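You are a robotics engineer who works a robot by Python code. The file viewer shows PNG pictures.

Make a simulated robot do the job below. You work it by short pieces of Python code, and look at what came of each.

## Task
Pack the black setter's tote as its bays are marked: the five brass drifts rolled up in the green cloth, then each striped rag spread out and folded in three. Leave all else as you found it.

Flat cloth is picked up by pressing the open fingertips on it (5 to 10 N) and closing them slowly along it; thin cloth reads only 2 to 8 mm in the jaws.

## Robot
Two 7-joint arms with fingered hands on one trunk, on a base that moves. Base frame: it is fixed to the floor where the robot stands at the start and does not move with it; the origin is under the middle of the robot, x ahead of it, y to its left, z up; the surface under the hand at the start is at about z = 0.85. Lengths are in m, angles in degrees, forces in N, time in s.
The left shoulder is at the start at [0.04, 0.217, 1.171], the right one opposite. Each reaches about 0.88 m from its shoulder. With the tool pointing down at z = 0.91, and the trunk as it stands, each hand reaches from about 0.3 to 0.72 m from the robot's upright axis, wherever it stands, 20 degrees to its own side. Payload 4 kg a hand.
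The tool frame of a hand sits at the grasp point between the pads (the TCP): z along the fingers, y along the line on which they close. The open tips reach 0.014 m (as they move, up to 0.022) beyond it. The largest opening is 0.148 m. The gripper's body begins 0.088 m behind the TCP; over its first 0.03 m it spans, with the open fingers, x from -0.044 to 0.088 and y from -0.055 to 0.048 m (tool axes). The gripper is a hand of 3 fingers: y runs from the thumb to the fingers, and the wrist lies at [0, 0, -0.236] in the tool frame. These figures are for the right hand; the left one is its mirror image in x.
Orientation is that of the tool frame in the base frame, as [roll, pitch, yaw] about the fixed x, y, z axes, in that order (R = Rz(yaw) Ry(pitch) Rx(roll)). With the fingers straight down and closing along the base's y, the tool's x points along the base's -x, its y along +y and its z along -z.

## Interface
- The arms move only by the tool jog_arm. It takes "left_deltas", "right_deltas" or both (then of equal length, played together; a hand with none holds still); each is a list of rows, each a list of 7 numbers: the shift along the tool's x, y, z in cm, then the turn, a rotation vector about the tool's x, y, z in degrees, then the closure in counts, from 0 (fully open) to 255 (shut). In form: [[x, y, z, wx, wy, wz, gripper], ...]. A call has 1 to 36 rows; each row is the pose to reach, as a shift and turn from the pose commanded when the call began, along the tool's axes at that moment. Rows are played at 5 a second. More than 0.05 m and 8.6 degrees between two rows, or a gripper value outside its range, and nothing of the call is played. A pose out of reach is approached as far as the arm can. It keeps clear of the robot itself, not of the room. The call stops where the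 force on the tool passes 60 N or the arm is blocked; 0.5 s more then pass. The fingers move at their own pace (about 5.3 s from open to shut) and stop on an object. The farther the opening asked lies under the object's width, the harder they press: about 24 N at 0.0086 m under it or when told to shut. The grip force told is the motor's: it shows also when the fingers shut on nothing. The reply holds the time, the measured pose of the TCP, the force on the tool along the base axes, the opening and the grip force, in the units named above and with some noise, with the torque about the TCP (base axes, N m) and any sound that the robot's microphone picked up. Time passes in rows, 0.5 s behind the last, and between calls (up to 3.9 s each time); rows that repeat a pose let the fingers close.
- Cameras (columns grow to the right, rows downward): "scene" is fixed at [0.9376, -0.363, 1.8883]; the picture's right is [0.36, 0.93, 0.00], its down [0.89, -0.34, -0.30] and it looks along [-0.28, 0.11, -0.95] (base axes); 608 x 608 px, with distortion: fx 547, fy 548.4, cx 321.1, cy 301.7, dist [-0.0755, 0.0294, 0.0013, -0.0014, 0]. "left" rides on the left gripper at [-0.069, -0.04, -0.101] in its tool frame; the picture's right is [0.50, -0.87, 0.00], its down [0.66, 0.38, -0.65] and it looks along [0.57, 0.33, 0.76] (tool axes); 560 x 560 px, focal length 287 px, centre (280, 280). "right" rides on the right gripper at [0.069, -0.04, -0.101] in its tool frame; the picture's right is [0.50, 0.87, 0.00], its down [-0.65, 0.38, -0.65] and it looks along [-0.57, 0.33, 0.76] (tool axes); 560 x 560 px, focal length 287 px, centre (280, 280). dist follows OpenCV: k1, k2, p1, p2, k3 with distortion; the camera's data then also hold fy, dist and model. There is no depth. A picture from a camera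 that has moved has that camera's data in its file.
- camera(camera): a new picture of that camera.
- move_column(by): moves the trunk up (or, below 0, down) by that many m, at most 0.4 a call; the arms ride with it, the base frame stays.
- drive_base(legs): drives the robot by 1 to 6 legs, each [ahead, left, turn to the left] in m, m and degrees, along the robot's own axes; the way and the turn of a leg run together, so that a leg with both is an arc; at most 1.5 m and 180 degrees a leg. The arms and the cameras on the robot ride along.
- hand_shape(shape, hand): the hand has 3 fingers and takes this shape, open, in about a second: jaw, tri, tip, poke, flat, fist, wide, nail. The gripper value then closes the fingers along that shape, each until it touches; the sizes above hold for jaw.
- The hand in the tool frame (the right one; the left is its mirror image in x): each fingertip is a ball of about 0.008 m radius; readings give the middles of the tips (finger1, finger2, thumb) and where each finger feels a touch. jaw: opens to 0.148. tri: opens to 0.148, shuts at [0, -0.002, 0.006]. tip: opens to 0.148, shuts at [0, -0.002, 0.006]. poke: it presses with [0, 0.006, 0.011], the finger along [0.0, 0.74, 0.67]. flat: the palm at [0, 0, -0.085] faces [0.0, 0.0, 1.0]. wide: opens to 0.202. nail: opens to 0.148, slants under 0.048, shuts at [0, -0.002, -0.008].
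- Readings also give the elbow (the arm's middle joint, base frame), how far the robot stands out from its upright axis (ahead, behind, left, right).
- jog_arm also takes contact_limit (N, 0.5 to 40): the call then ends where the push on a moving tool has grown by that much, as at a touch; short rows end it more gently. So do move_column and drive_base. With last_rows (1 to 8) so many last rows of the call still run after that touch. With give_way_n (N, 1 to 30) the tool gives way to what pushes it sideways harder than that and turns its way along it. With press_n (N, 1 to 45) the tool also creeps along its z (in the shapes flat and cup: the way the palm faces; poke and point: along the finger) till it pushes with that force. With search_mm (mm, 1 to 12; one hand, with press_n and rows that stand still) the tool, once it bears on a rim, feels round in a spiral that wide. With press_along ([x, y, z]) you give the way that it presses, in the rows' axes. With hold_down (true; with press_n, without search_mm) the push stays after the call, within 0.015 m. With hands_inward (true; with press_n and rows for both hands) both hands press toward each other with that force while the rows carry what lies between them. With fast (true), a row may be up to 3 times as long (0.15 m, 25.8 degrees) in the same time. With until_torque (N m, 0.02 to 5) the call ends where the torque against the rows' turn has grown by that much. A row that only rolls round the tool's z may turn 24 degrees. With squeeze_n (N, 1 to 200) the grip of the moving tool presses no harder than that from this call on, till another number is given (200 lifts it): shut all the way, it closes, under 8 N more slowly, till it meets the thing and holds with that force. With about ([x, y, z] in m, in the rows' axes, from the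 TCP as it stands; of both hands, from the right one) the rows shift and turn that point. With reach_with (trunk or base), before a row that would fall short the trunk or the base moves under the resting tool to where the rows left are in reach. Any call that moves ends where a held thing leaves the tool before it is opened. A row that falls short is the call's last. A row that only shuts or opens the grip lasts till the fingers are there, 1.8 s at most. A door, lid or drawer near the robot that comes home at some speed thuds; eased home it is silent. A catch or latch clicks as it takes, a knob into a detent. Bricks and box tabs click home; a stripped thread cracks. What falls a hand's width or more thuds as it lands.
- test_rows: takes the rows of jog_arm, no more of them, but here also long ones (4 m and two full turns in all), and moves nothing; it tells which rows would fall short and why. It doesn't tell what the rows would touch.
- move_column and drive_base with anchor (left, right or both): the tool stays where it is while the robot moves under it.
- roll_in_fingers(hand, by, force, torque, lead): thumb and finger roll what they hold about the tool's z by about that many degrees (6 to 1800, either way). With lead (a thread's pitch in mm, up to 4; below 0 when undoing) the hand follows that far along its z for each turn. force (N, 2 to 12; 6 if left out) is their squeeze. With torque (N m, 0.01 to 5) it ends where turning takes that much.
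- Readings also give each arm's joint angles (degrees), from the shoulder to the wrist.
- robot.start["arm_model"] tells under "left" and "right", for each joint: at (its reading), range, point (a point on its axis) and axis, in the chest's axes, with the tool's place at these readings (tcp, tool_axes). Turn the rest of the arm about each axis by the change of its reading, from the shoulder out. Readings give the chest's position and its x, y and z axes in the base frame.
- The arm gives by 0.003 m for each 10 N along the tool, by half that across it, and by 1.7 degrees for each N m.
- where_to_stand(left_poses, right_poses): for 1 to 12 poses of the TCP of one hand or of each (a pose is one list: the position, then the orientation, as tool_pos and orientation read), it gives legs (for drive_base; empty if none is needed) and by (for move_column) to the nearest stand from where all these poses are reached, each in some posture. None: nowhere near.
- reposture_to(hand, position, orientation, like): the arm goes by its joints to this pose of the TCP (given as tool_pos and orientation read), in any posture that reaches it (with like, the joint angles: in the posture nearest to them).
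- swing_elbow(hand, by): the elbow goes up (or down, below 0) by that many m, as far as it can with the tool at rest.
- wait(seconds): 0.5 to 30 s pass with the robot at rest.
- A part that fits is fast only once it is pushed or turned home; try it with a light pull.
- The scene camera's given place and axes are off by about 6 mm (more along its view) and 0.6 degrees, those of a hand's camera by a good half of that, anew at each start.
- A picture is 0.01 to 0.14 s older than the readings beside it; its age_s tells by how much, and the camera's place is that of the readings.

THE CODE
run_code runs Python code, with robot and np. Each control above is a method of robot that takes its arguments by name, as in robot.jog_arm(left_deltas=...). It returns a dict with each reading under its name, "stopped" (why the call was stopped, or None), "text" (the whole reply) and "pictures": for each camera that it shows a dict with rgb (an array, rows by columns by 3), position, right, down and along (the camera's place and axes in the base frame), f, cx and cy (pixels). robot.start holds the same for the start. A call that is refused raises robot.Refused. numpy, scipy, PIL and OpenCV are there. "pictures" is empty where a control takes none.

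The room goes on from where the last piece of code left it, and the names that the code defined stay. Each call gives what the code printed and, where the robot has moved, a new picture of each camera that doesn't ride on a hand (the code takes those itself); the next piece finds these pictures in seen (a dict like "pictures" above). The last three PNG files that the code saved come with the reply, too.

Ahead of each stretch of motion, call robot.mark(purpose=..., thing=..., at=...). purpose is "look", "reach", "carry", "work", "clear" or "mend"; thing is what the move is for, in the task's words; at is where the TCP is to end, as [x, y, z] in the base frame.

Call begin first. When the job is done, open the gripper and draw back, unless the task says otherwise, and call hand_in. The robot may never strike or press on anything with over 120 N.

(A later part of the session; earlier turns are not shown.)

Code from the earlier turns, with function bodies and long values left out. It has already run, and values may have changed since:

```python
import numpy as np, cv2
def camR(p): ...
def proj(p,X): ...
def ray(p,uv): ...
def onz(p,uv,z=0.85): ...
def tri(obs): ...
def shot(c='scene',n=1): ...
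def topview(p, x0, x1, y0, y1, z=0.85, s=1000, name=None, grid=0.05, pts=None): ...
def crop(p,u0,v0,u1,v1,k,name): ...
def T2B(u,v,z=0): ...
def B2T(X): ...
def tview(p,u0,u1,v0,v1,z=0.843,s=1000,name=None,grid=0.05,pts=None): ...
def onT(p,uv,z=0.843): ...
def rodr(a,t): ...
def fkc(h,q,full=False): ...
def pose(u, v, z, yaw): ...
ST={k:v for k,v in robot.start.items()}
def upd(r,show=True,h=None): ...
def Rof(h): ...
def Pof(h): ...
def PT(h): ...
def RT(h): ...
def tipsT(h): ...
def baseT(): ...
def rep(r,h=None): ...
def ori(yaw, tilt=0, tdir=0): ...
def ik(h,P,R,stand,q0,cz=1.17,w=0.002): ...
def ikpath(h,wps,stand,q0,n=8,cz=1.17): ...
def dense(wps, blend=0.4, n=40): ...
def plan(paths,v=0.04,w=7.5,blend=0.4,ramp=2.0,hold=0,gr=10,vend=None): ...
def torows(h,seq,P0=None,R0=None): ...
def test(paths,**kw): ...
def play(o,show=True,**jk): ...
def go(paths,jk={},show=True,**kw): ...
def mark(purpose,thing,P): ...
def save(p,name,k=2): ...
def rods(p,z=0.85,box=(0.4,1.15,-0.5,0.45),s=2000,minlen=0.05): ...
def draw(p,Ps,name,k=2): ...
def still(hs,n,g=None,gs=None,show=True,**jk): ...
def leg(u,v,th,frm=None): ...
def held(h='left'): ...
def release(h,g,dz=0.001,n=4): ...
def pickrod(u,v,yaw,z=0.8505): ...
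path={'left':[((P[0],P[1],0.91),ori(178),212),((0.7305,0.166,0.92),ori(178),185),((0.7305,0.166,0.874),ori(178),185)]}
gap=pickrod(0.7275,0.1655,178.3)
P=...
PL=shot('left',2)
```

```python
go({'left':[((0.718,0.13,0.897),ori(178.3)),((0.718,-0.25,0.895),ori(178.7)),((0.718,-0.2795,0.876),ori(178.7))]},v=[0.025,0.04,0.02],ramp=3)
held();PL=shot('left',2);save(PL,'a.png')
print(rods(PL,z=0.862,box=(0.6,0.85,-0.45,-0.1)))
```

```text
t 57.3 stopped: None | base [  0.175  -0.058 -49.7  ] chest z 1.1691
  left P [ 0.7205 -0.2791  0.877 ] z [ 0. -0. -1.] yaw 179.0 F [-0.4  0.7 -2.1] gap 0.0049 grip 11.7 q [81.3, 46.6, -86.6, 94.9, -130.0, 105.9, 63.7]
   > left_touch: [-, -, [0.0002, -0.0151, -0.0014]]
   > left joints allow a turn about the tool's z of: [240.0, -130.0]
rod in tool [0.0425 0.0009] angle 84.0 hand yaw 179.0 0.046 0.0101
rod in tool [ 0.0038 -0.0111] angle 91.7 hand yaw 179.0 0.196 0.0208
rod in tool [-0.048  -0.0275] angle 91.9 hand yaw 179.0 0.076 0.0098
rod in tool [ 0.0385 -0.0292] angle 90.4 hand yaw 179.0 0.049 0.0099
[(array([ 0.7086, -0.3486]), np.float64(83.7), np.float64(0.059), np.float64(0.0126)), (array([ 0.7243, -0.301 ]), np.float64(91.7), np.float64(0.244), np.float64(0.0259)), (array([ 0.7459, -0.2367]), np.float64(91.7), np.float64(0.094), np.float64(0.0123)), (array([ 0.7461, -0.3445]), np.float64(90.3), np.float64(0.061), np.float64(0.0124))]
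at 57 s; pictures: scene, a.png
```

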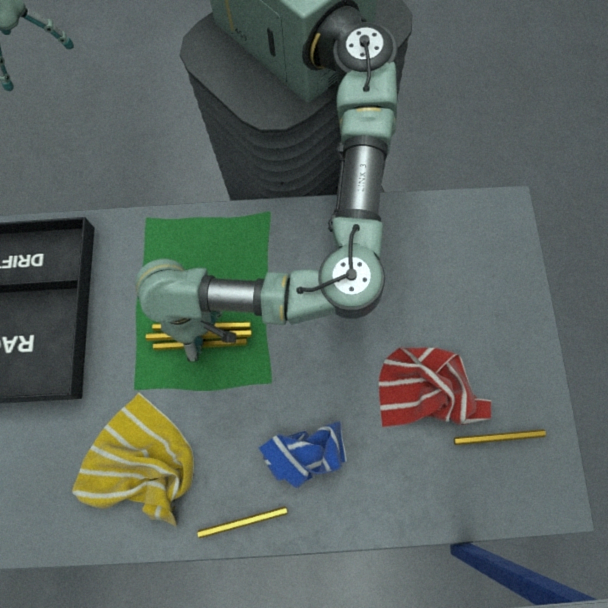

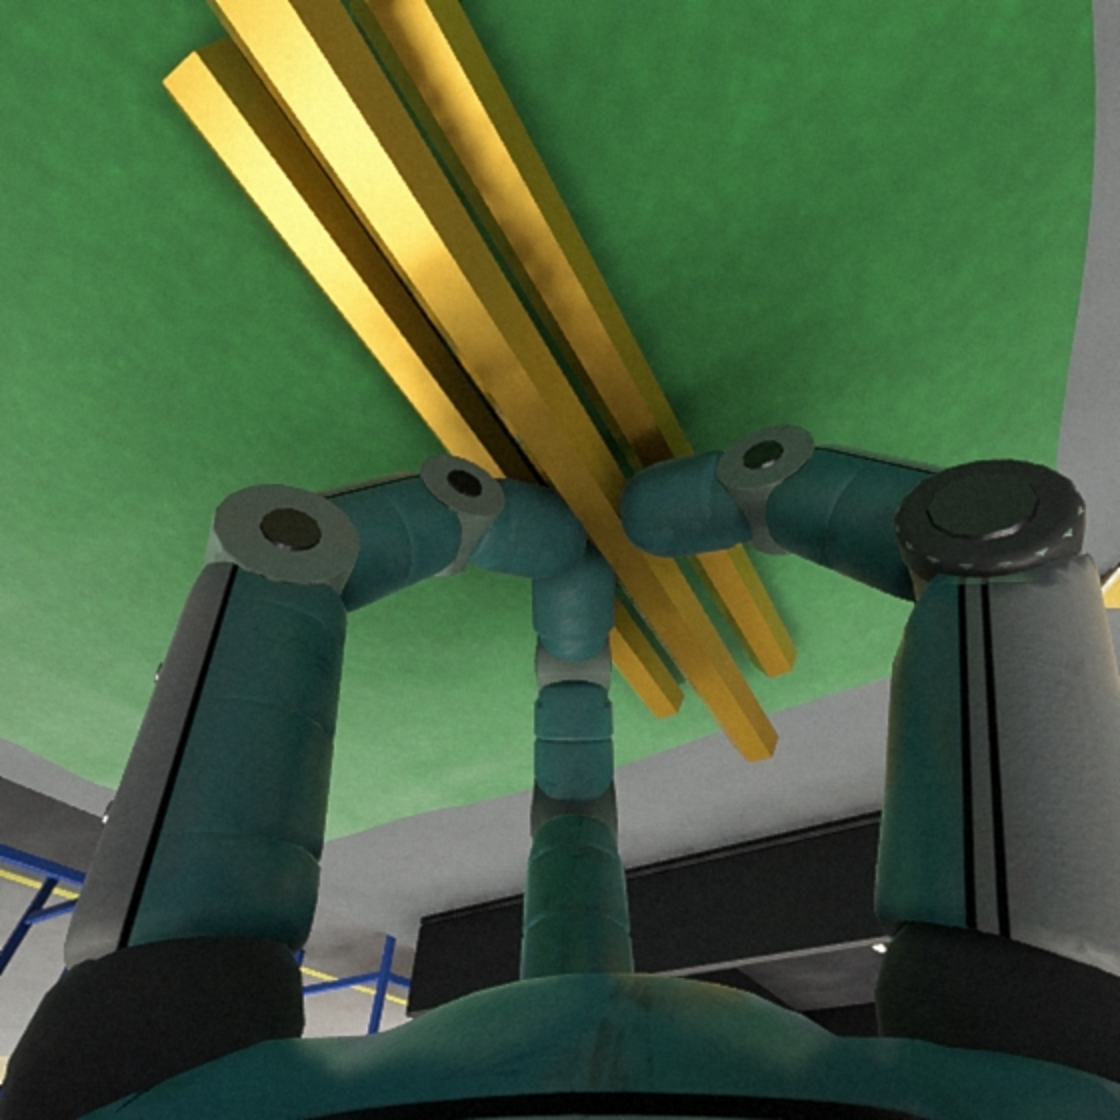

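```python
go({'left':[((0.7165,-0.2765,0.8655),ori(178.7))]},v=0.004,ramp=1,jk=dict(contact_limit=3))
mark('clear','brass drift',(0.7165,-0.277,0.91))
release('left',218,dz=0.0005,n=3)
P=PT('left')
mark('reach','brass drift',(0.947,0.274,0.85))
path={'left':[((P[0],P[1],0.93),ori(179),210),((0.90,0.20,0.96),ori(181),188),((0.947,0.274,0.92),ori(181),185),((0.947,0.274,0.875),ori(181),185)]}
t=test(path)
```

```text
t 58.7 stopped: None | base [  0.175  -0.058 -49.7  ] chest z 1.1691
  left P [ 0.7166 -0.2761  0.8655] z [ 0. -0. -1.] yaw 179.0 F [ 0.1  0.6 -1.7] gap 0.0049 grip 12.7 q [79.8, 46.8, -86.5, 95.8, -130.6, 104.7, 65.0]
   > left_touch: [-, -, [-0.0004, -0.0152, -0.0018]]
   > left joints allow a turn about the tool's z of: [240.0, -130.0]
20 rows; every row is in reach
left fingertips at the last pose, as now bent (base frame): [[0.983, -0.009, 0.881], [0.973, -0.039, 0.881], [1.006, -0.033, 0.881]]
at 60 s; pictures: scene
```

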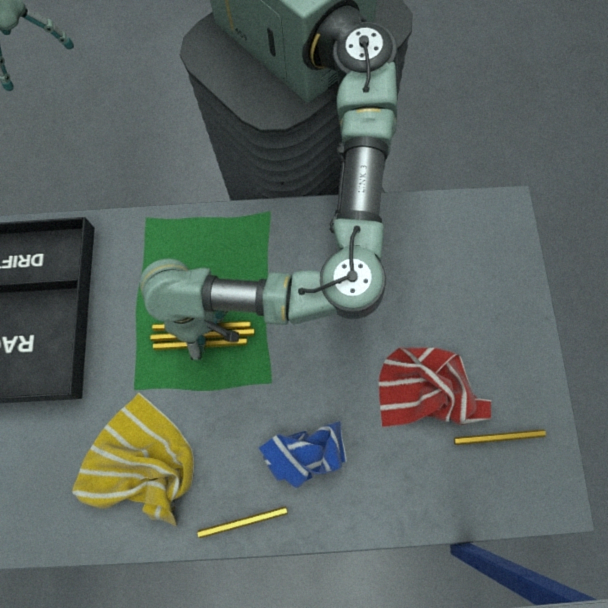

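```python
path={'left':[((P[0],P[1],0.93),ori(179),210),((0.90,0.20,0.96),ori(181),198),((0.949,0.276,0.92),ori(181),198),((0.949,0.276,0.877),ori(181),198)]}
go(path,v=[0.025,0.045,0.04,0.02])
PL=shot('left',2);save(PL,'a.png')
print(rods(PL,z=0.858,box=(0.9,1.05,0.1,0.45)));print(rods(shot('scene',3)))
tview(PL,0.85,1.05,0.15,0.4,z=0.856,s=3000,name='b.png',grid=0.02,pts=tipsT('left'))
```

```text
t 65.4 stopped: None | base [  0.175  -0.058 -49.7  ] chest z 1.1691
  left P [0.9516 0.2752 0.8746] z [-0.   -0.01 -1.  ] yaw -179.2 F [ 0.2 -0.2  0.4] gap 0.0324 grip 0.1 q [72.7, 86.8, -88.0, 38.1, -106.9, 95.7, -27.9]
   > left joints allow a turn about the tool's z of: [140.0, -200.0]
[(array([0.9528, 0.2708]), np.float64(91.3), np.float64(0.181), np.float64(0.013))]
[(array([0.9597, 0.375 ]), np.float64(28.4), np.float64(0.063), np.float64(0.0033)), (array([0.9595, 0.229 ]), np.float64(90.1), np.float64(0.083), np.float64(0.0108)), (array([ 1.0784, -0.2082]), np.float64(101.8), np.float64(0.164), np.float64(0.0123))]
at 65 s; pictures: scene, a.png, b.png
```

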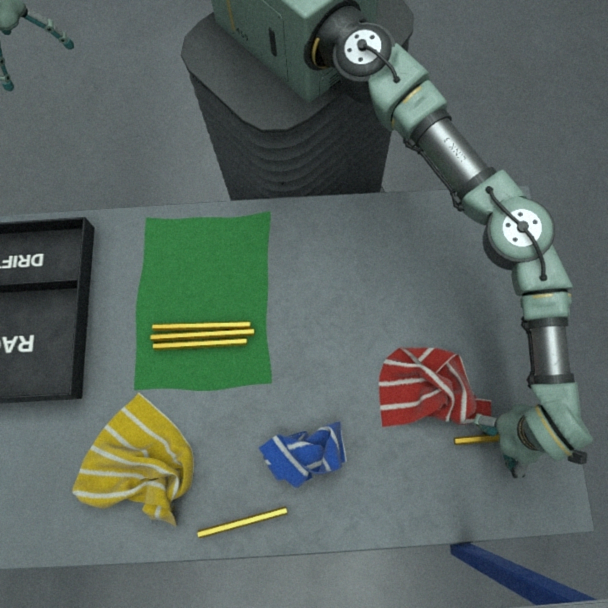

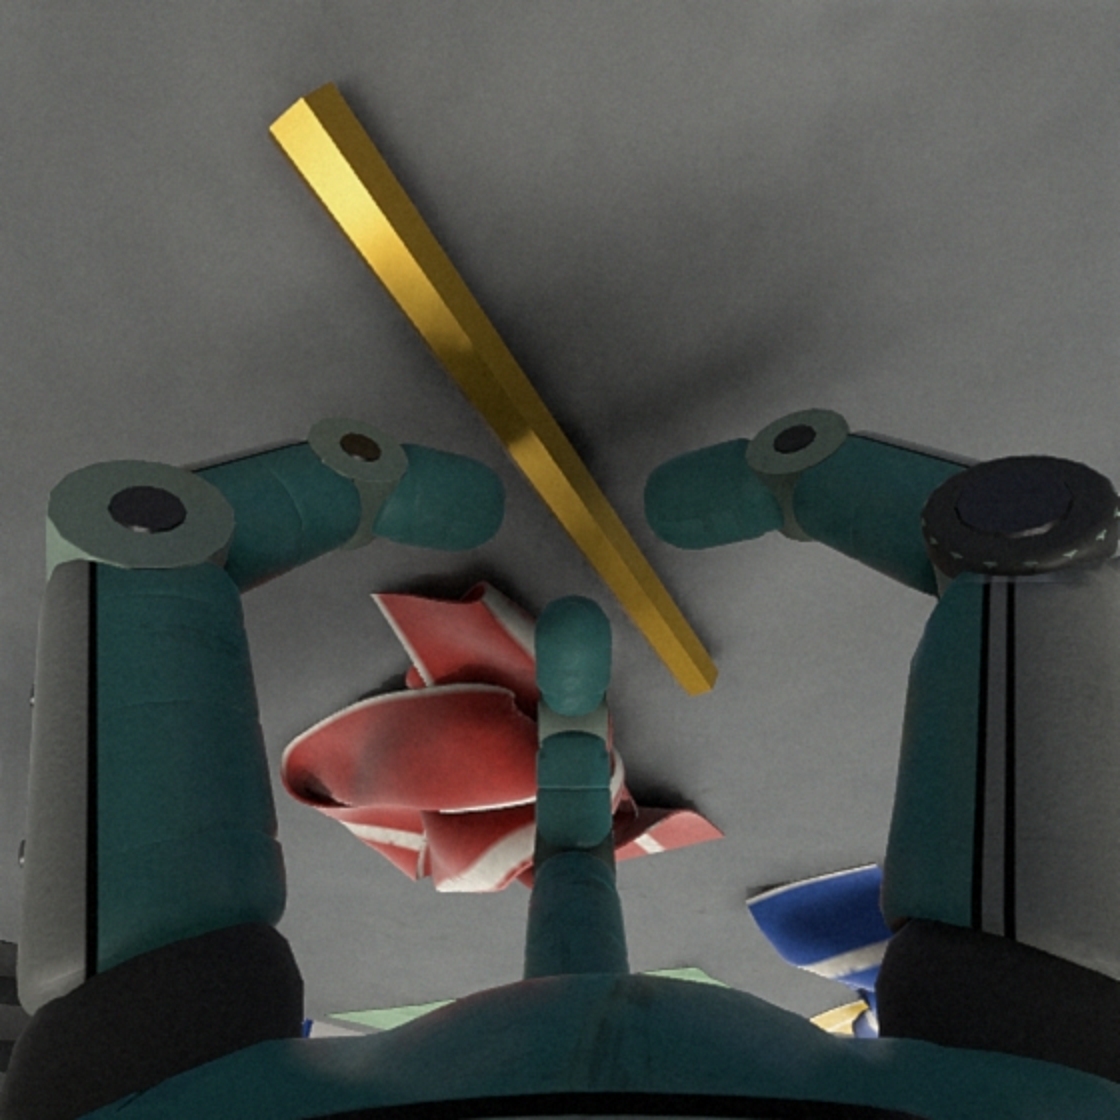

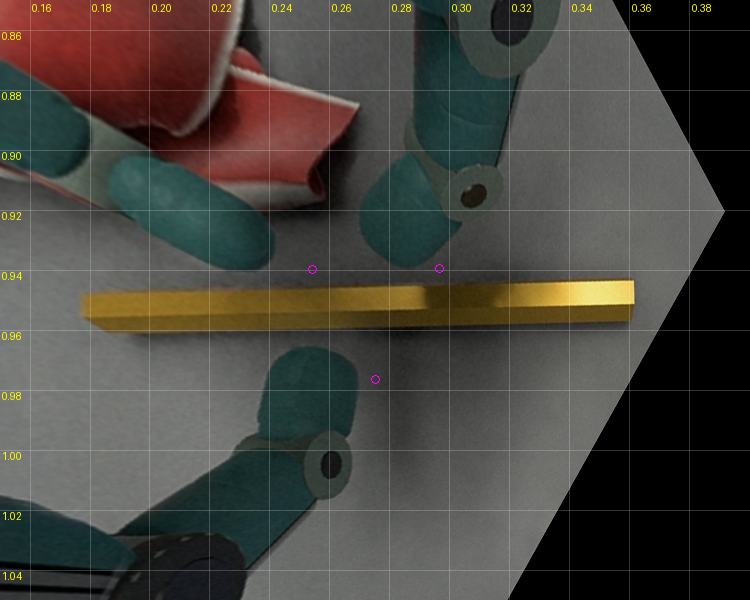

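```python
def pickrod(u,v,yaw,z=0.8505,g=198):
    go({'left':[((u,v,z),ori(yaw),g)]},v=0.012,ramp=1,show=False)
    r=still('left',0,gs=[g,g,255,255,255],press_n=3,squeeze_n=12)
    print(ST['left_fingertips'])
    return ST['left_finger_gap']
S=shot('scene',4)
tview(S,0.66,0.80,-0.42,-0.14,z=0.865,s=4000,name='b.png',grid=0.01)
gap=pickrod(0.9445,0.274,181.2)
if 0.006<gap<0.016:
    mark('carry','brass drift',(0.71,-0.279,0.864))
    P=PT('left')
    go({'left':[((P[0],P[1],0.875),ori(181.2))]},v=0.008,ramp=1)
    held()
```

```text
t 69.1 stopped: None | base [  0.175  -0.058 -49.7  ] chest z 1.1691
  left P [0.9435 0.2735 0.8504] z [-0.  0. -1.] yaw -178.7 F [-0.7  0.4  3.2] gap 0.01 grip 12.2 q [67.6, 87.7, -89.7, 42.0, -100.2, 89.2, -22.8]
   > left_mean force: [-0.21, 0.45, 2.77]
   > left_touch: [[-0.0026, 0.0024, -0.0036], [0.0032, 0.003, -0.0045], [0.0, -0.0147, -0.0064]]
   > right_mean force: [-0.14, 0.08, 0.44]
   > left joints allow a turn about the tool's z of: [150.0, -190.0]
[[-0.007, 0.0046, -0.0081], [0.0069, 0.006, -0.0082], [-0.0002, -0.02, -0.0078]]
t 70.5 stopped: None | base [  0.175  -0.058 -49.7  ] chest z 1.1691
  left P [0.9441 0.2735 0.8744] z [ 0.  0. -1.] yaw -178.8 F [-0.1  0.4 -1.9] gap 0.0097 grip 5.1 q [71.0, 89.6, -86.8, 44.7, -107.1, 94.0, -23.0]
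   > left_touch: [-, -, [0.001, -0.0138, -0.0056]]
   > left joints allow a turn about the tool's z of: [150.0, -190.0]
rod in tool [ 0.003 -0.012] angle 90.4 hand yaw -178.8 0.18 0.0126
at 71 s; pictures: scene, b.png
```

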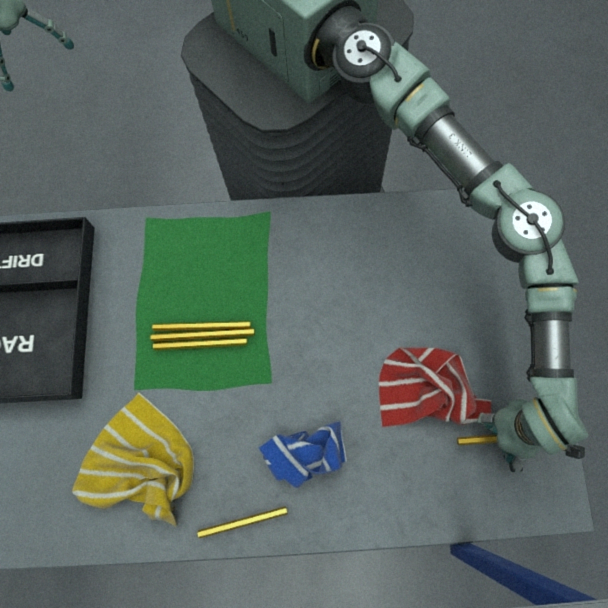

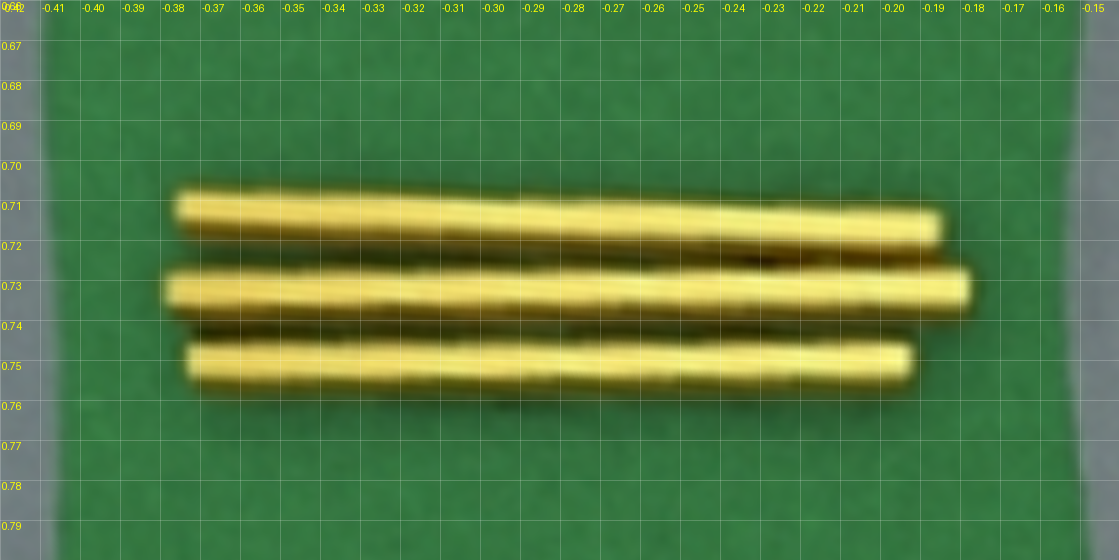

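```python
P=PT('left')
go({'left':[((P[0]-0.003,P[1],0.945),ori(181)),((0.72,-0.24,0.94),ori(180.2)),((0.7085,-0.278,0.915),ori(180)),((0.7085,-0.278,0.873),ori(180))]},v=[0.025,0.045,0.03,0.015],ramp=2.5)
PL=shot('left',2);save(PL,'a.png')
go({'left':[((0.7085,-0.278,0.8635),ori(180))]},v=0.003,ramp=1,jk=dict(contact_limit=3))
PL=shot('left',2);save(PL,'b.png')
```

```text
t 76.2 stopped: None | base [  0.175  -0.058 -49.7  ] chest z 1.1697
  left P [ 0.7071 -0.2771  0.8748] z [-0.   -0.01 -1.  ] yaw 179.8 F [ 0.2 -0.  -1.6] gap 0.0097 grip 4.8 q [74.9, 46.4, -77.6, 97.9, -137.2, 112.6, 63.0]
   > left_touch: [-, -, [0.0, -0.0139, -0.0055]]
   > left joints allow a turn about the tool's z of: [250.0, -130.0]
t 77.4 stopped: None | base [  0.175  -0.058 -49.7  ] chest z 1.1697
  left P [ 0.7085 -0.2778  0.8656] z [ 0.  0. -1.] yaw 179.8 F [-0.8  0.5  0.5] gap 0.0097 grip 5.0 q [74.2, 45.9, -78.0, 96.7, -137.5, 111.9, 62.8]
   > left_touch: [-, -, [0.0002, -0.0143, -0.0064]]
   > left joints allow a turn about the tool's z of: [250.0, -130.0]
at 77 s; pictures: scene, a.png, b.png
```

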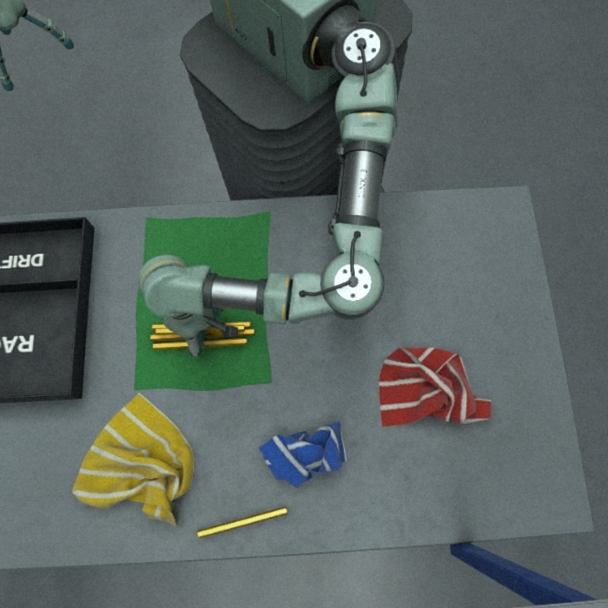

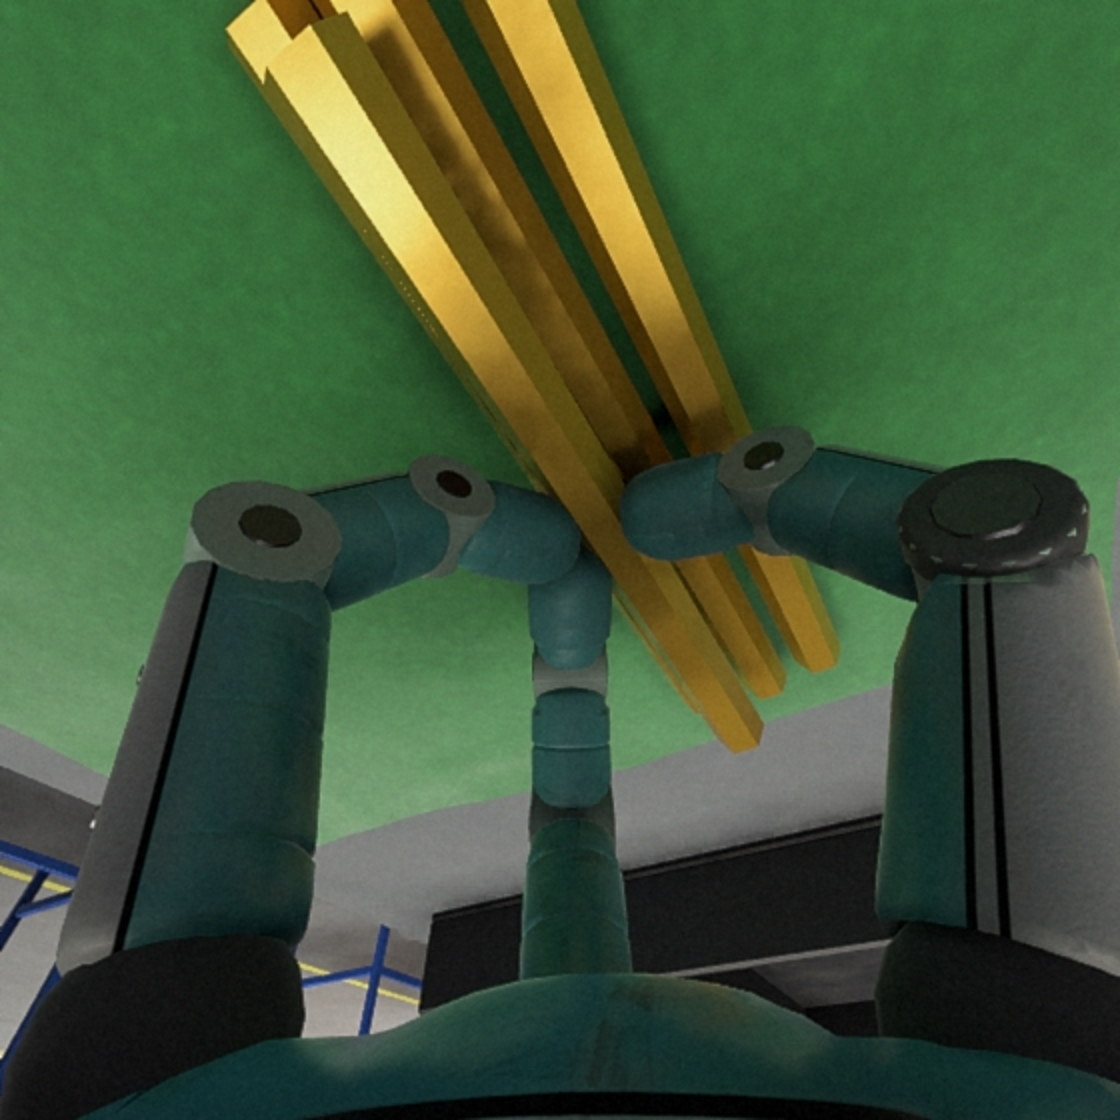

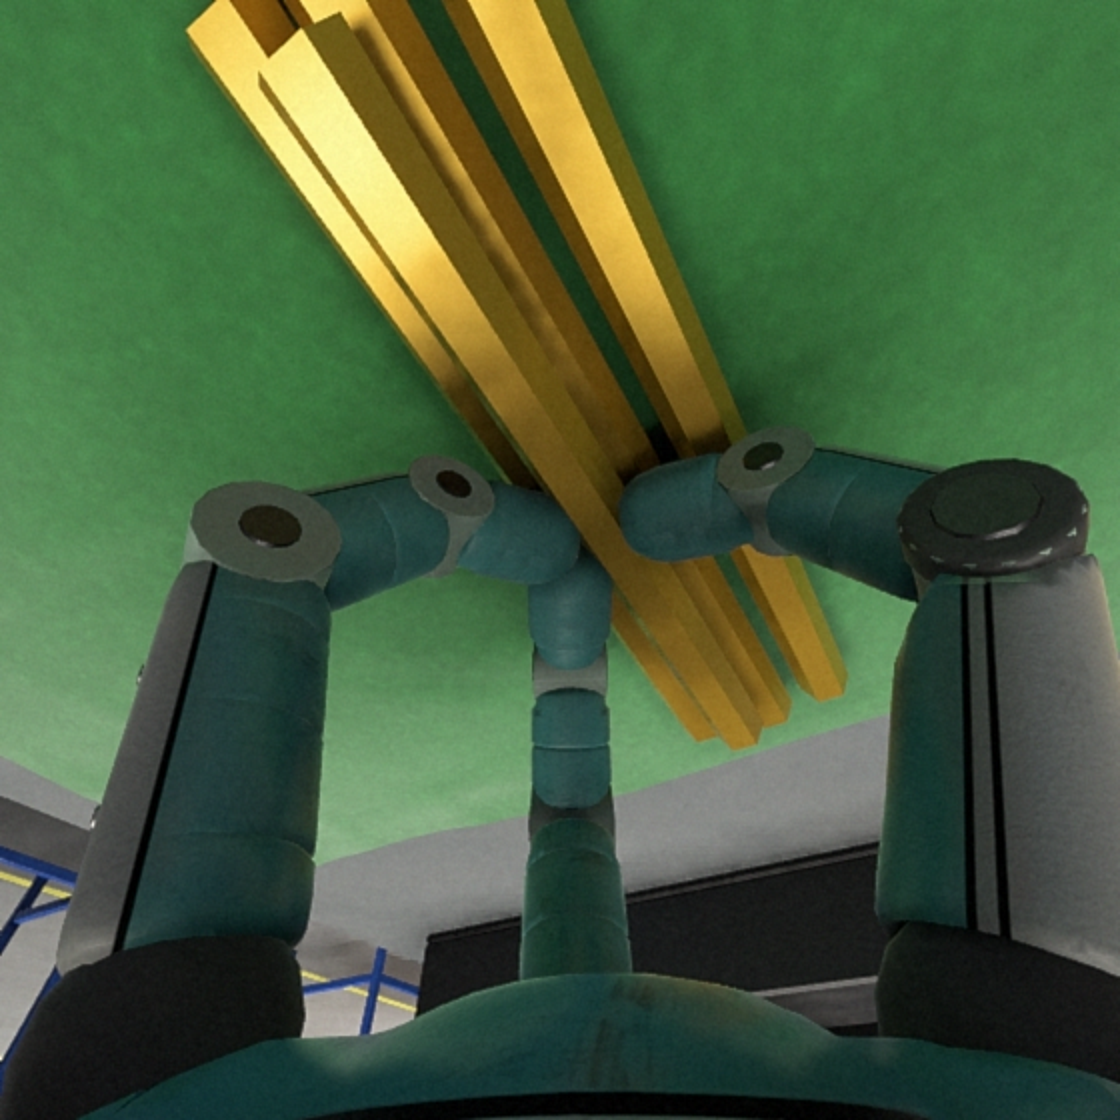

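```python
mark('clear','brass drift',(0.7085,-0.278,0.92))
release('left',218,dz=0.001,n=3)
P=PT('left')
mark('reach','brass drift',(1.064,-0.21,0.85))
go({'left':[((P[0],P[1],0.93),ori(180),210),((0.87,-0.23,0.965),ori(188),192)]},v=[0.025,0.04])
q=ST['left_joint angles']
ikpath('left',[((0.87,-0.23,0.965),188),((1.064,-0.21,0.92),192),((1.064,-0.21,0.85),192),((1.064,-0.21,0.95),192),((0.7265,-0.279,0.87),180)],(0.23,-0.095,-90),q)
S=shot('scene',4)
tview(S,0.66,0.80,-0.42,-0.14,z=0.865,s=4000,name='b.png',grid=0.01)
```

```text
t 81.3 stopped: None | base [  0.175  -0.058 -49.7  ] chest z 1.1697
  left P [ 0.869  -0.2299  0.9653] z [-0.    0.01 -1.  ] yaw -171.8 F [-0.1 -0.3 -0.4] gap 0.0339 grip 0.0 q [90.5, 48.8, -83.8, 66.0, -132.6, 118.4, 35.3]
   > left joints allow a turn about the tool's z of: [210.0, -150.0]
(1.064, -0.21, 0.92) 192 [  95.  101.  -96.   43. -124.  107.   10.] 0.0 0.0 worst 0.0
(1.064, -0.21, 0.85) 192 [ 105.   99. -124.   39. -104.   91.   14.] 0.0 0.0 worst 0.0
(1.064, -0.21, 0.95) 192 [  90.  101.  -86.   43. -132.  114.    6.] 0.0 0.0 worst 0.0
(0.7265, -0.279, 0.87) 180 [ 110.  116. -116.  133. -137.  110.   73.] 0.0 0.0 worst 0.0
at 81 s; pictures: scene, b.png
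```

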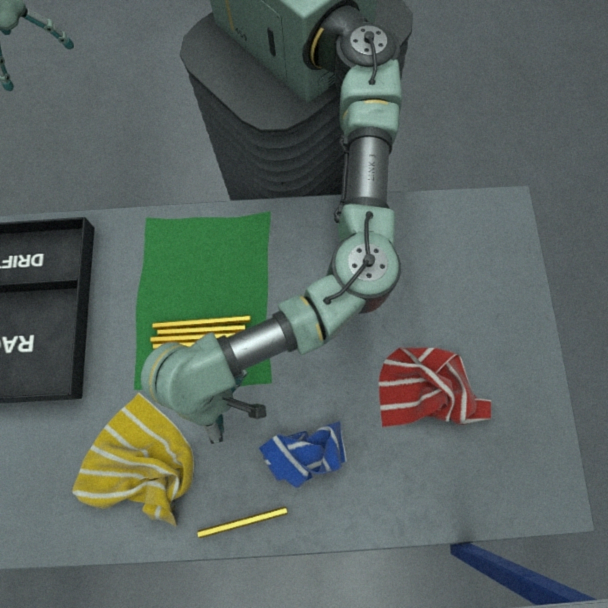

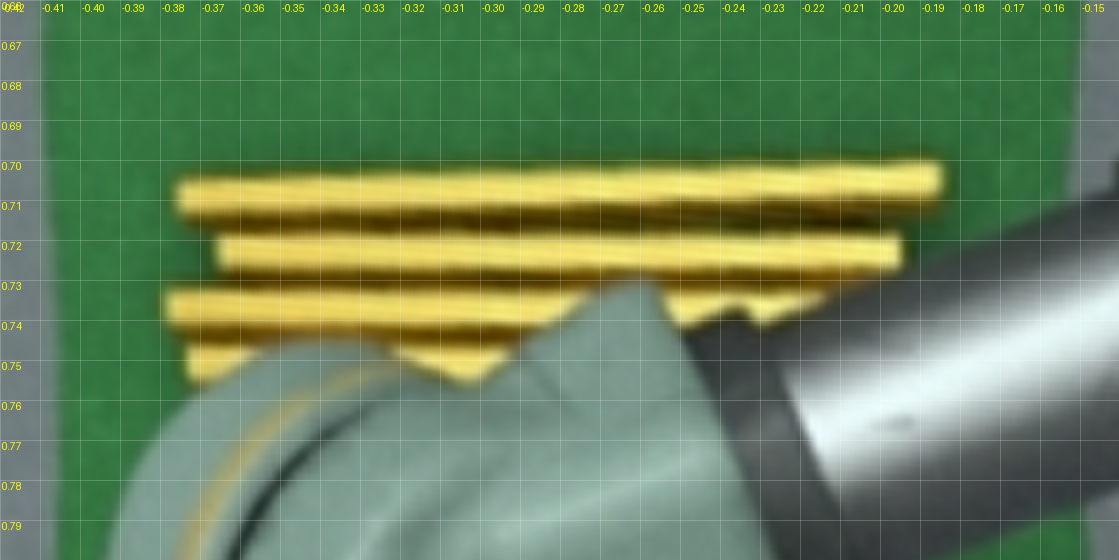

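```python
L=leg(0.23,-0.095,-90);print(L)
r=upd(robot.drive_base(legs=[L],anchor='left'))
path={'left':[((1.064,-0.21,0.94),ori(191.8),190),((1.064,-0.21,0.875),ori(191.8),190)]}
test({'left':path['left']+[((1.064,-0.21,0.85),ori(191.8),190)]})
```

```text
[0.05521998851254944, 0.03985743956735431, -40.300000000000004]
t 87.5 stopped: None | base [  0.229  -0.095 -90.7  ] chest z 1.1696
  left P [ 0.8671 -0.2338  0.9651] z [ 0. -0. -1.] yaw -172.2 F [ 0.3 -0.4  0.4] gap 0.0339 grip 0.0 q [86.5, 122.2, -82.9, 107.7, -124.6, 114.1, 46.4]
  right P [-0.1222 -0.5033  1.0402] z [ 0.  0. -1.] yaw -0.7 F [-0.3  0.2  0. ] gap 0.1479 grip 0.1 q [-30.3, 130.2, 25.7, 113.7, -84.1, 80.2, 104.8]
10 rows; every row is in reach
left fingertips at the last pose, as now bent (base frame): [[0.94, -0.499, 0.858], [0.935, -0.543, 0.858], [0.976, -0.525, 0.858]]
at 88 s; pictures: scene
```

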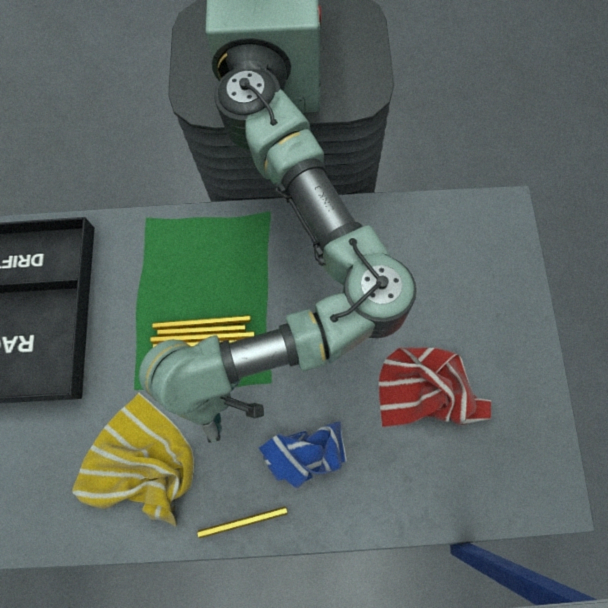

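```python
go(path,v=[0.04,0.02])
PL=shot('left',2);save(PL,'a.png')
print(rods(PL,z=0.858,box=(1.0,1.15,-0.35,-0.05)))
S=shot('scene',4)
tview(S,0.66,0.80,-0.42,-0.14,z=0.865,s=4000,name='b.png',grid=0.01)
```

```text
t 91.1 stopped: None | base [  0.229  -0.095 -90.7  ] chest z 1.1699
  left P [ 1.0637 -0.2104  0.8751] z [-0. -0. -1.] yaw -168.2 F [0.8 0.2 0.6] gap 0.0359 grip 0.2 q [87.1, 100.5, -106.8, 40.7, -102.1, 92.7, 13.1]
   > left joints allow a turn about the tool's z of: [180.0, -160.0]
[(array([ 1.0068, -0.3232]), np.float64(85.7), np.float64(0.054), np.float64(0.015)), (array([ 1.0722, -0.2046]), np.float64(102.1), np.float64(0.171), np.float64(0.0132))]
at 91 s; pictures: scene, a.png, b.png
```

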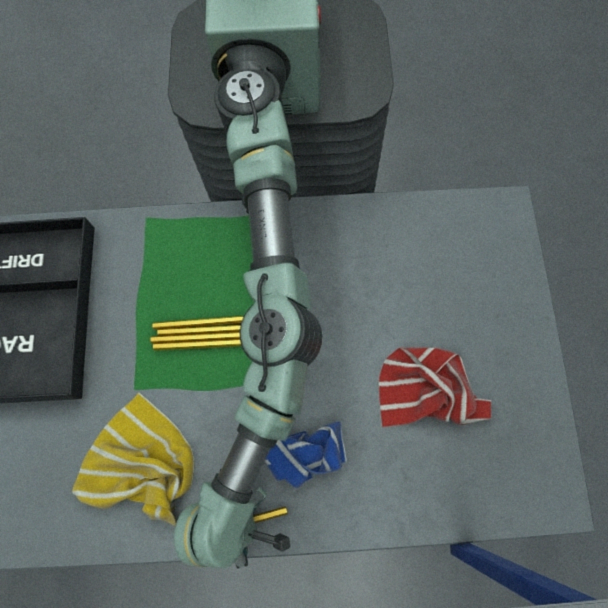

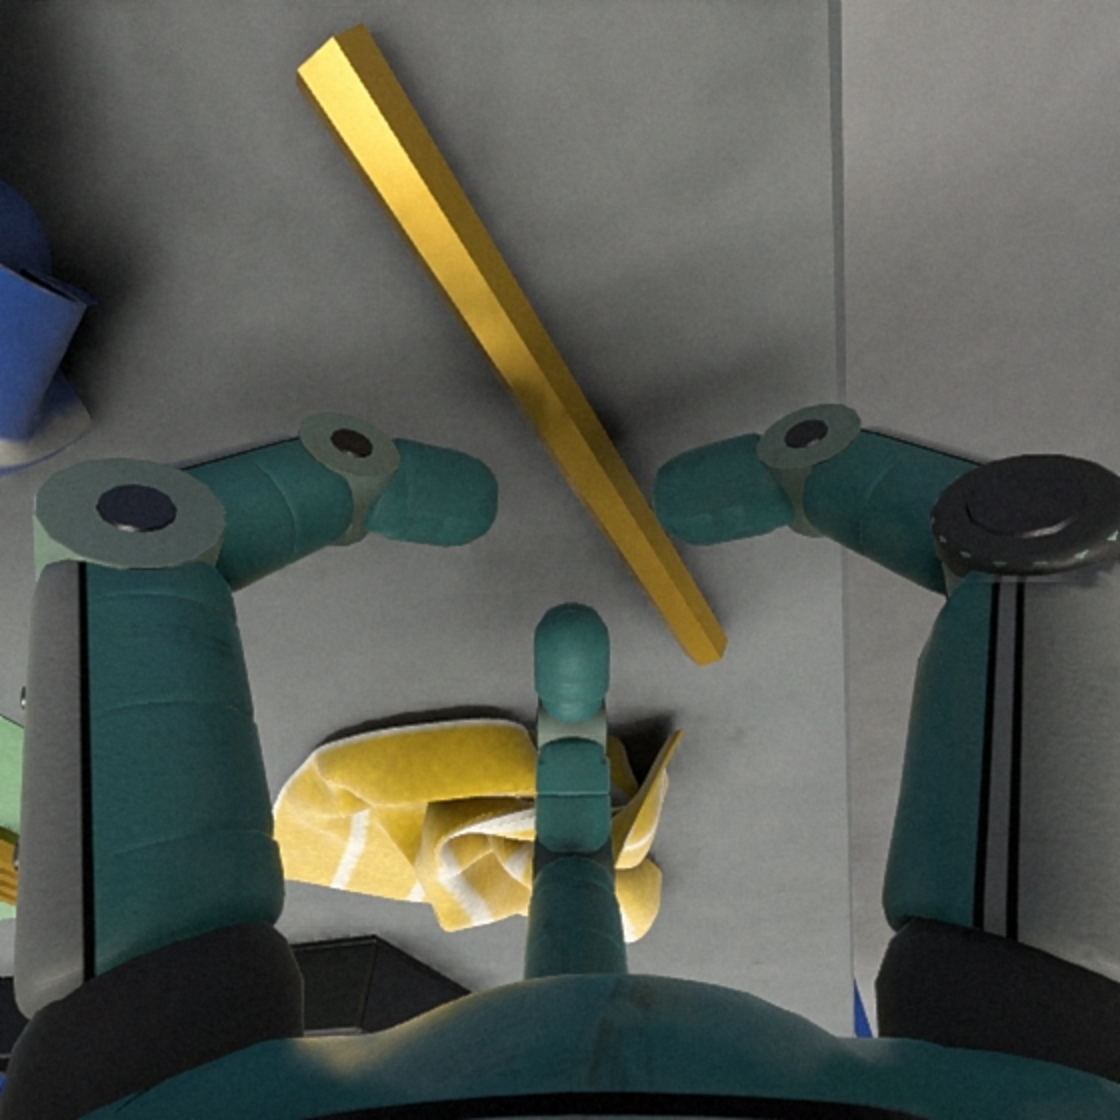

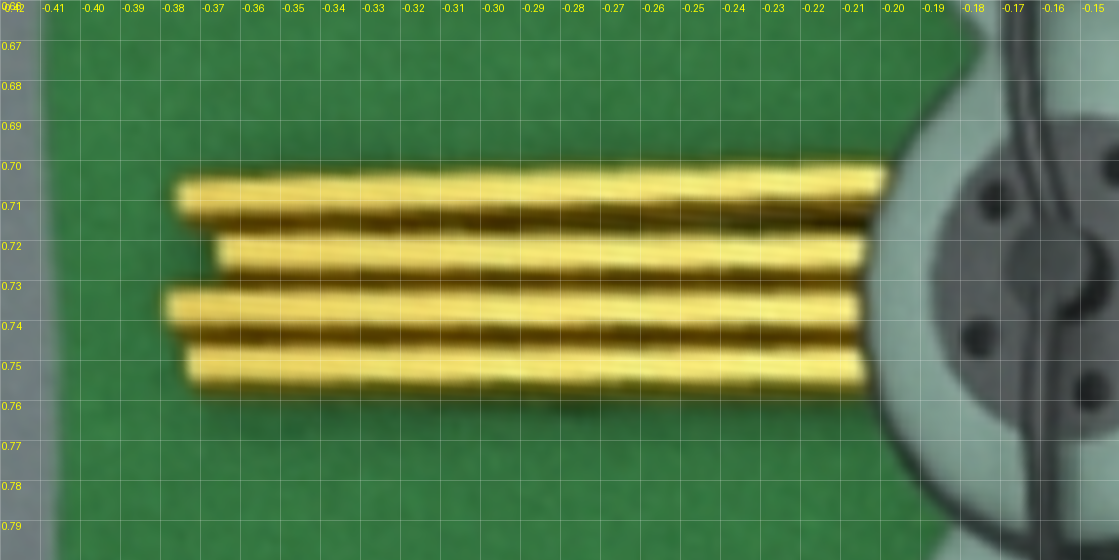

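```python
gap=pickrod(1.0627,-0.203,192,g=192)
if 0.006<gap<0.016:
    mark('carry','brass drift',(0.715,-0.279,0.866))
    P=PT('left')
    go({'left':[((P[0],P[1],0.875),ori(192))]},v=0.008,ramp=1)
    held()
    path={'left':[((P[0]-0.003,P[1],0.945),ori(192)),((0.74,-0.275,0.94),ori(181)),((0.715,-0.279,0.915),ori(180)),((0.715,-0.279,0.875),ori(180))]}
    test(path)
```

```text
t 95.3 stopped: None | base [  0.229  -0.095 -90.7  ] chest z 1.1683
  left P [ 1.0626 -0.2028  0.8505] z [-0. -0. -1.] yaw -168.2 F [-1.  -0.2  3.5] gap 0.0096 grip 5.1 q [93.4, 100.4, -117.2, 39.9, -97.5, 88.5, 13.5]
   > left_mean force: [-0.29, -0.03, 2.71]
   > left_touch: [[-0.0034, 0.0021, -0.004], [0.0033, 0.0035, -0.0039], [0.001, -0.0149, -0.0061]]
   > right_mean force: [-0.11, 0.22, 0.28]
   > left joints allow a turn about the tool's z of: [180.0, -160.0]
[[-0.0054, 0.0051, -0.0074], [0.0068, 0.0044, -0.0084], [-0.0007, -0.0199, -0.0075]]
t 96.8 stopped: None | base [  0.229  -0.095 -90.7  ] chest z 1.1682
  left P [ 1.0633 -0.2029  0.8744] z [-0.  0. -1.] yaw -167.7 F [ 0.2 -0.4 -2. ] gap 0.0088 grip 4.6 q [88.7, 101.7, -106.7, 41.7, -104.2, 93.7, 13.3]
   > left_touch: [[-0.0031, 0.0014, -0.003], [0.0022, 0.0025, -0.0031], [-0.0003, -0.0131, -0.0046]]
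   > left joints allow a turn about the tool's z of: [180.0, -160.0]
rod in tool [0.1044 0.0234] angle 64.3 hand yaw -167.7 0.057 0.0077
rod in tool [ 0.0015 -0.0118] angle 101.1 hand yaw -167.7 0.163 0.0124
14 rows; every row is in reach
left fingertips at the last pose, as now bent (base frame): [[0.595, -0.474, 0.882], [0.59, -0.487, 0.882], [0.615, -0.487, 0.882]]
at 97 s; pictures: scene
```

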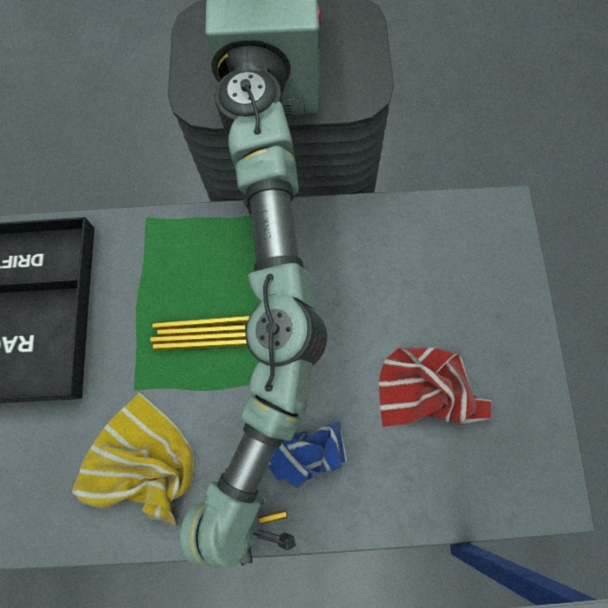

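```python
path={'left':[((P[0]-0.003,P[1],0.945),ori(192)),((0.74,-0.275,0.94),ori(184)),((0.715,-0.279,0.915),ori(183.5)),((0.715,-0.279,0.875),ori(183.5))]}
go(path,v=[0.025,0.045,0.03,0.015],ramp=2.5)
go({'left':[((0.715,-0.279,0.8645),ori(183.5))]},v=0.003,ramp=1,jk=dict(contact_limit=3))
PL=shot('left',2);save(PL,'b.png')
```

```text
t 100.6 stopped: None | base [  0.229  -0.095 -90.7  ] chest z 1.1657
  left P [ 0.7141 -0.2785  0.8747] z [ 0.01  0.   -1.  ] yaw -176.4 F [ 0.1  0.1 -1.2] gap 0.0088 grip 5.2 q [91.4, 114.9, -103.7, 136.0, -129.8, 98.4, 85.9]
   > left_touch: [[-0.0027, 0.0009, -0.0027], [0.0016, 0.0016, -0.0022], [0.0005, -0.0147, -0.0049]]
   > left joints allow a turn about the tool's z of: [280.0, -120.0]
t 102.1 stopped: None | base [  0.229  -0.095 -90.7  ] chest z 1.1657
  left P [ 0.7144 -0.2789  0.8654] z [-0. -0. -1.] yaw -176.7 F [ 0.6 -0.2  1.3] gap 0.0091 grip 4.9 q [91.4, 114.8, -105.9, 135.3, -129.8, 95.8, 86.3]
   > left_touch: [-, [0.003, 0.0008, -0.0038], [-0.0004, -0.0142, -0.0047]]
   > left joints allow a turn about the tool's z of: [280.0, -120.0]
at 102 s; pictures: scene, b.png
```

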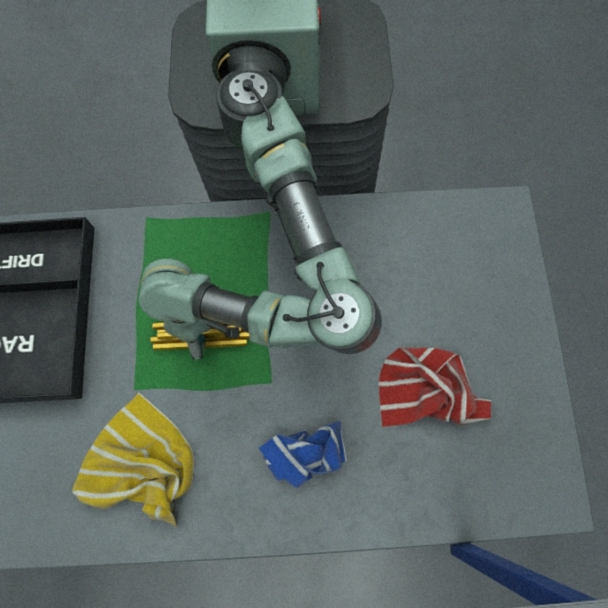

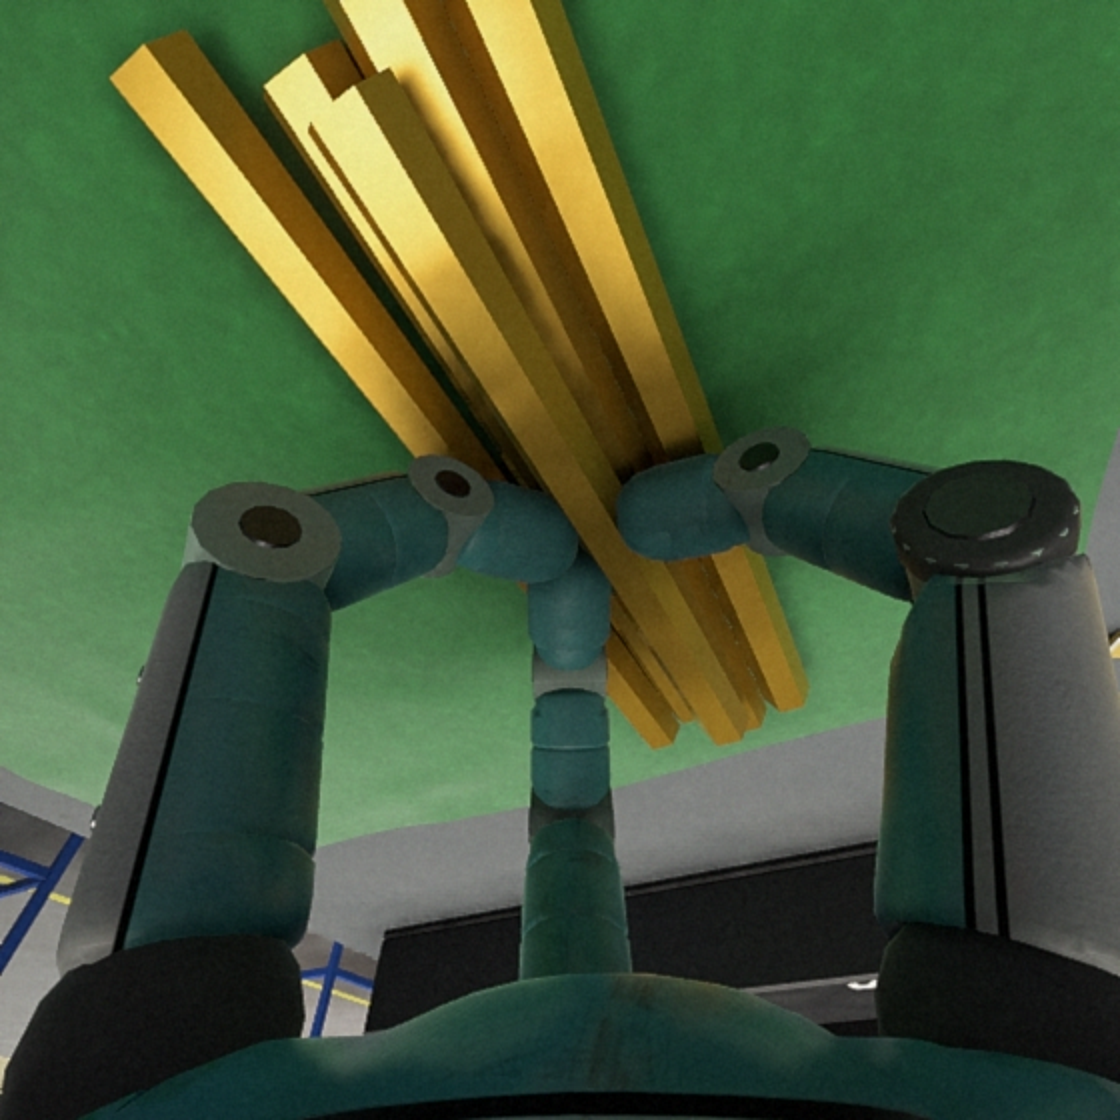

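```python
mark('clear','brass drift',(0.75,-0.19,0.96))
release('left',218,dz=0.001,n=3)
P=PT('left')
go({'left':[((P[0],P[1],0.93),ori(183),210),((0.75,-0.19,0.97),ori(180),165)]},v=[0.025,0.04])
# check the column's clearance along the arc
def arcclear(Lg,b=None):
    b=baseT() if b is None else b;out=[]
    for f in np.linspace(0,1,11):
        t=np.radians(Lg[2])*f;T=np.radians(Lg[2])
        M=np.eye(2)*f if abs(T)<1e-4 else np.array([[np.sin(t),-(1-np.cos(t))],[1-np.cos(t),np.sin(t)]])/T
        d=M@Lg[:2];a=np.radians(b[2]);u=b[0]+np.cos(a)*d[0]-np.sin(a)*d[1];th=a+t
        out.append(0.434-u-(0.14*abs(np.cos(th))+0.09*abs(np.sin(th))+0.07))
    return np.round(out,3)
L=leg(0.182,-0.281,0);print(L,arcclear(L))
if arcclear(L).min()>0.015:
    mark('reach','green cloth',(0.79,-0.19,0.86))
    r=upd(robot.drive_base(legs=[L],anchor='left'))
```

```text
t 106.6 stopped: None | base [  0.229  -0.095 -90.7  ] chest z 1.1694
  left P [ 0.7503 -0.1909  0.9695] z [-0.  0. -1.] yaw -180.0 F [-0.1  0.1  0. ] gap 0.0516 grip 0.0 q [85.7, 133.1, -80.8, 134.9, -120.5, 112.9, 55.7]
   > left joints allow a turn about the tool's z of: [240.0, -150.0]
[0.1107966116539023, -0.18223046437500612, 90.69999999999999] [0.044 0.043 0.04  0.038 0.036 0.035 0.035 0.036 0.037 0.039 0.042]
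t 120.3 stopped: None | base [ 0.185 -0.28   2.2  ] chest z 1.1682
  left P [ 0.7542 -0.1711  0.9699] z [-0.  0. -1.] yaw -178.1 F [-0.3  0.2  0.2] gap 0.0516 grip 0.1 q [91.4, 19.2, -84.8, 77.8, -129.8, 117.9, 18.7]
  right P [ 0.6145 -0.6125  1.0395] z [-0.  0. -1.] yaw 92.0 F [-0.8  0.1  0.1] gap 0.1479 grip 0.2 q [-29.6, 130.0, 25.6, 114.2, -84.2, 80.4, 104.9]
   > cut short: leg 1
at 120 s; pictures: scene
```

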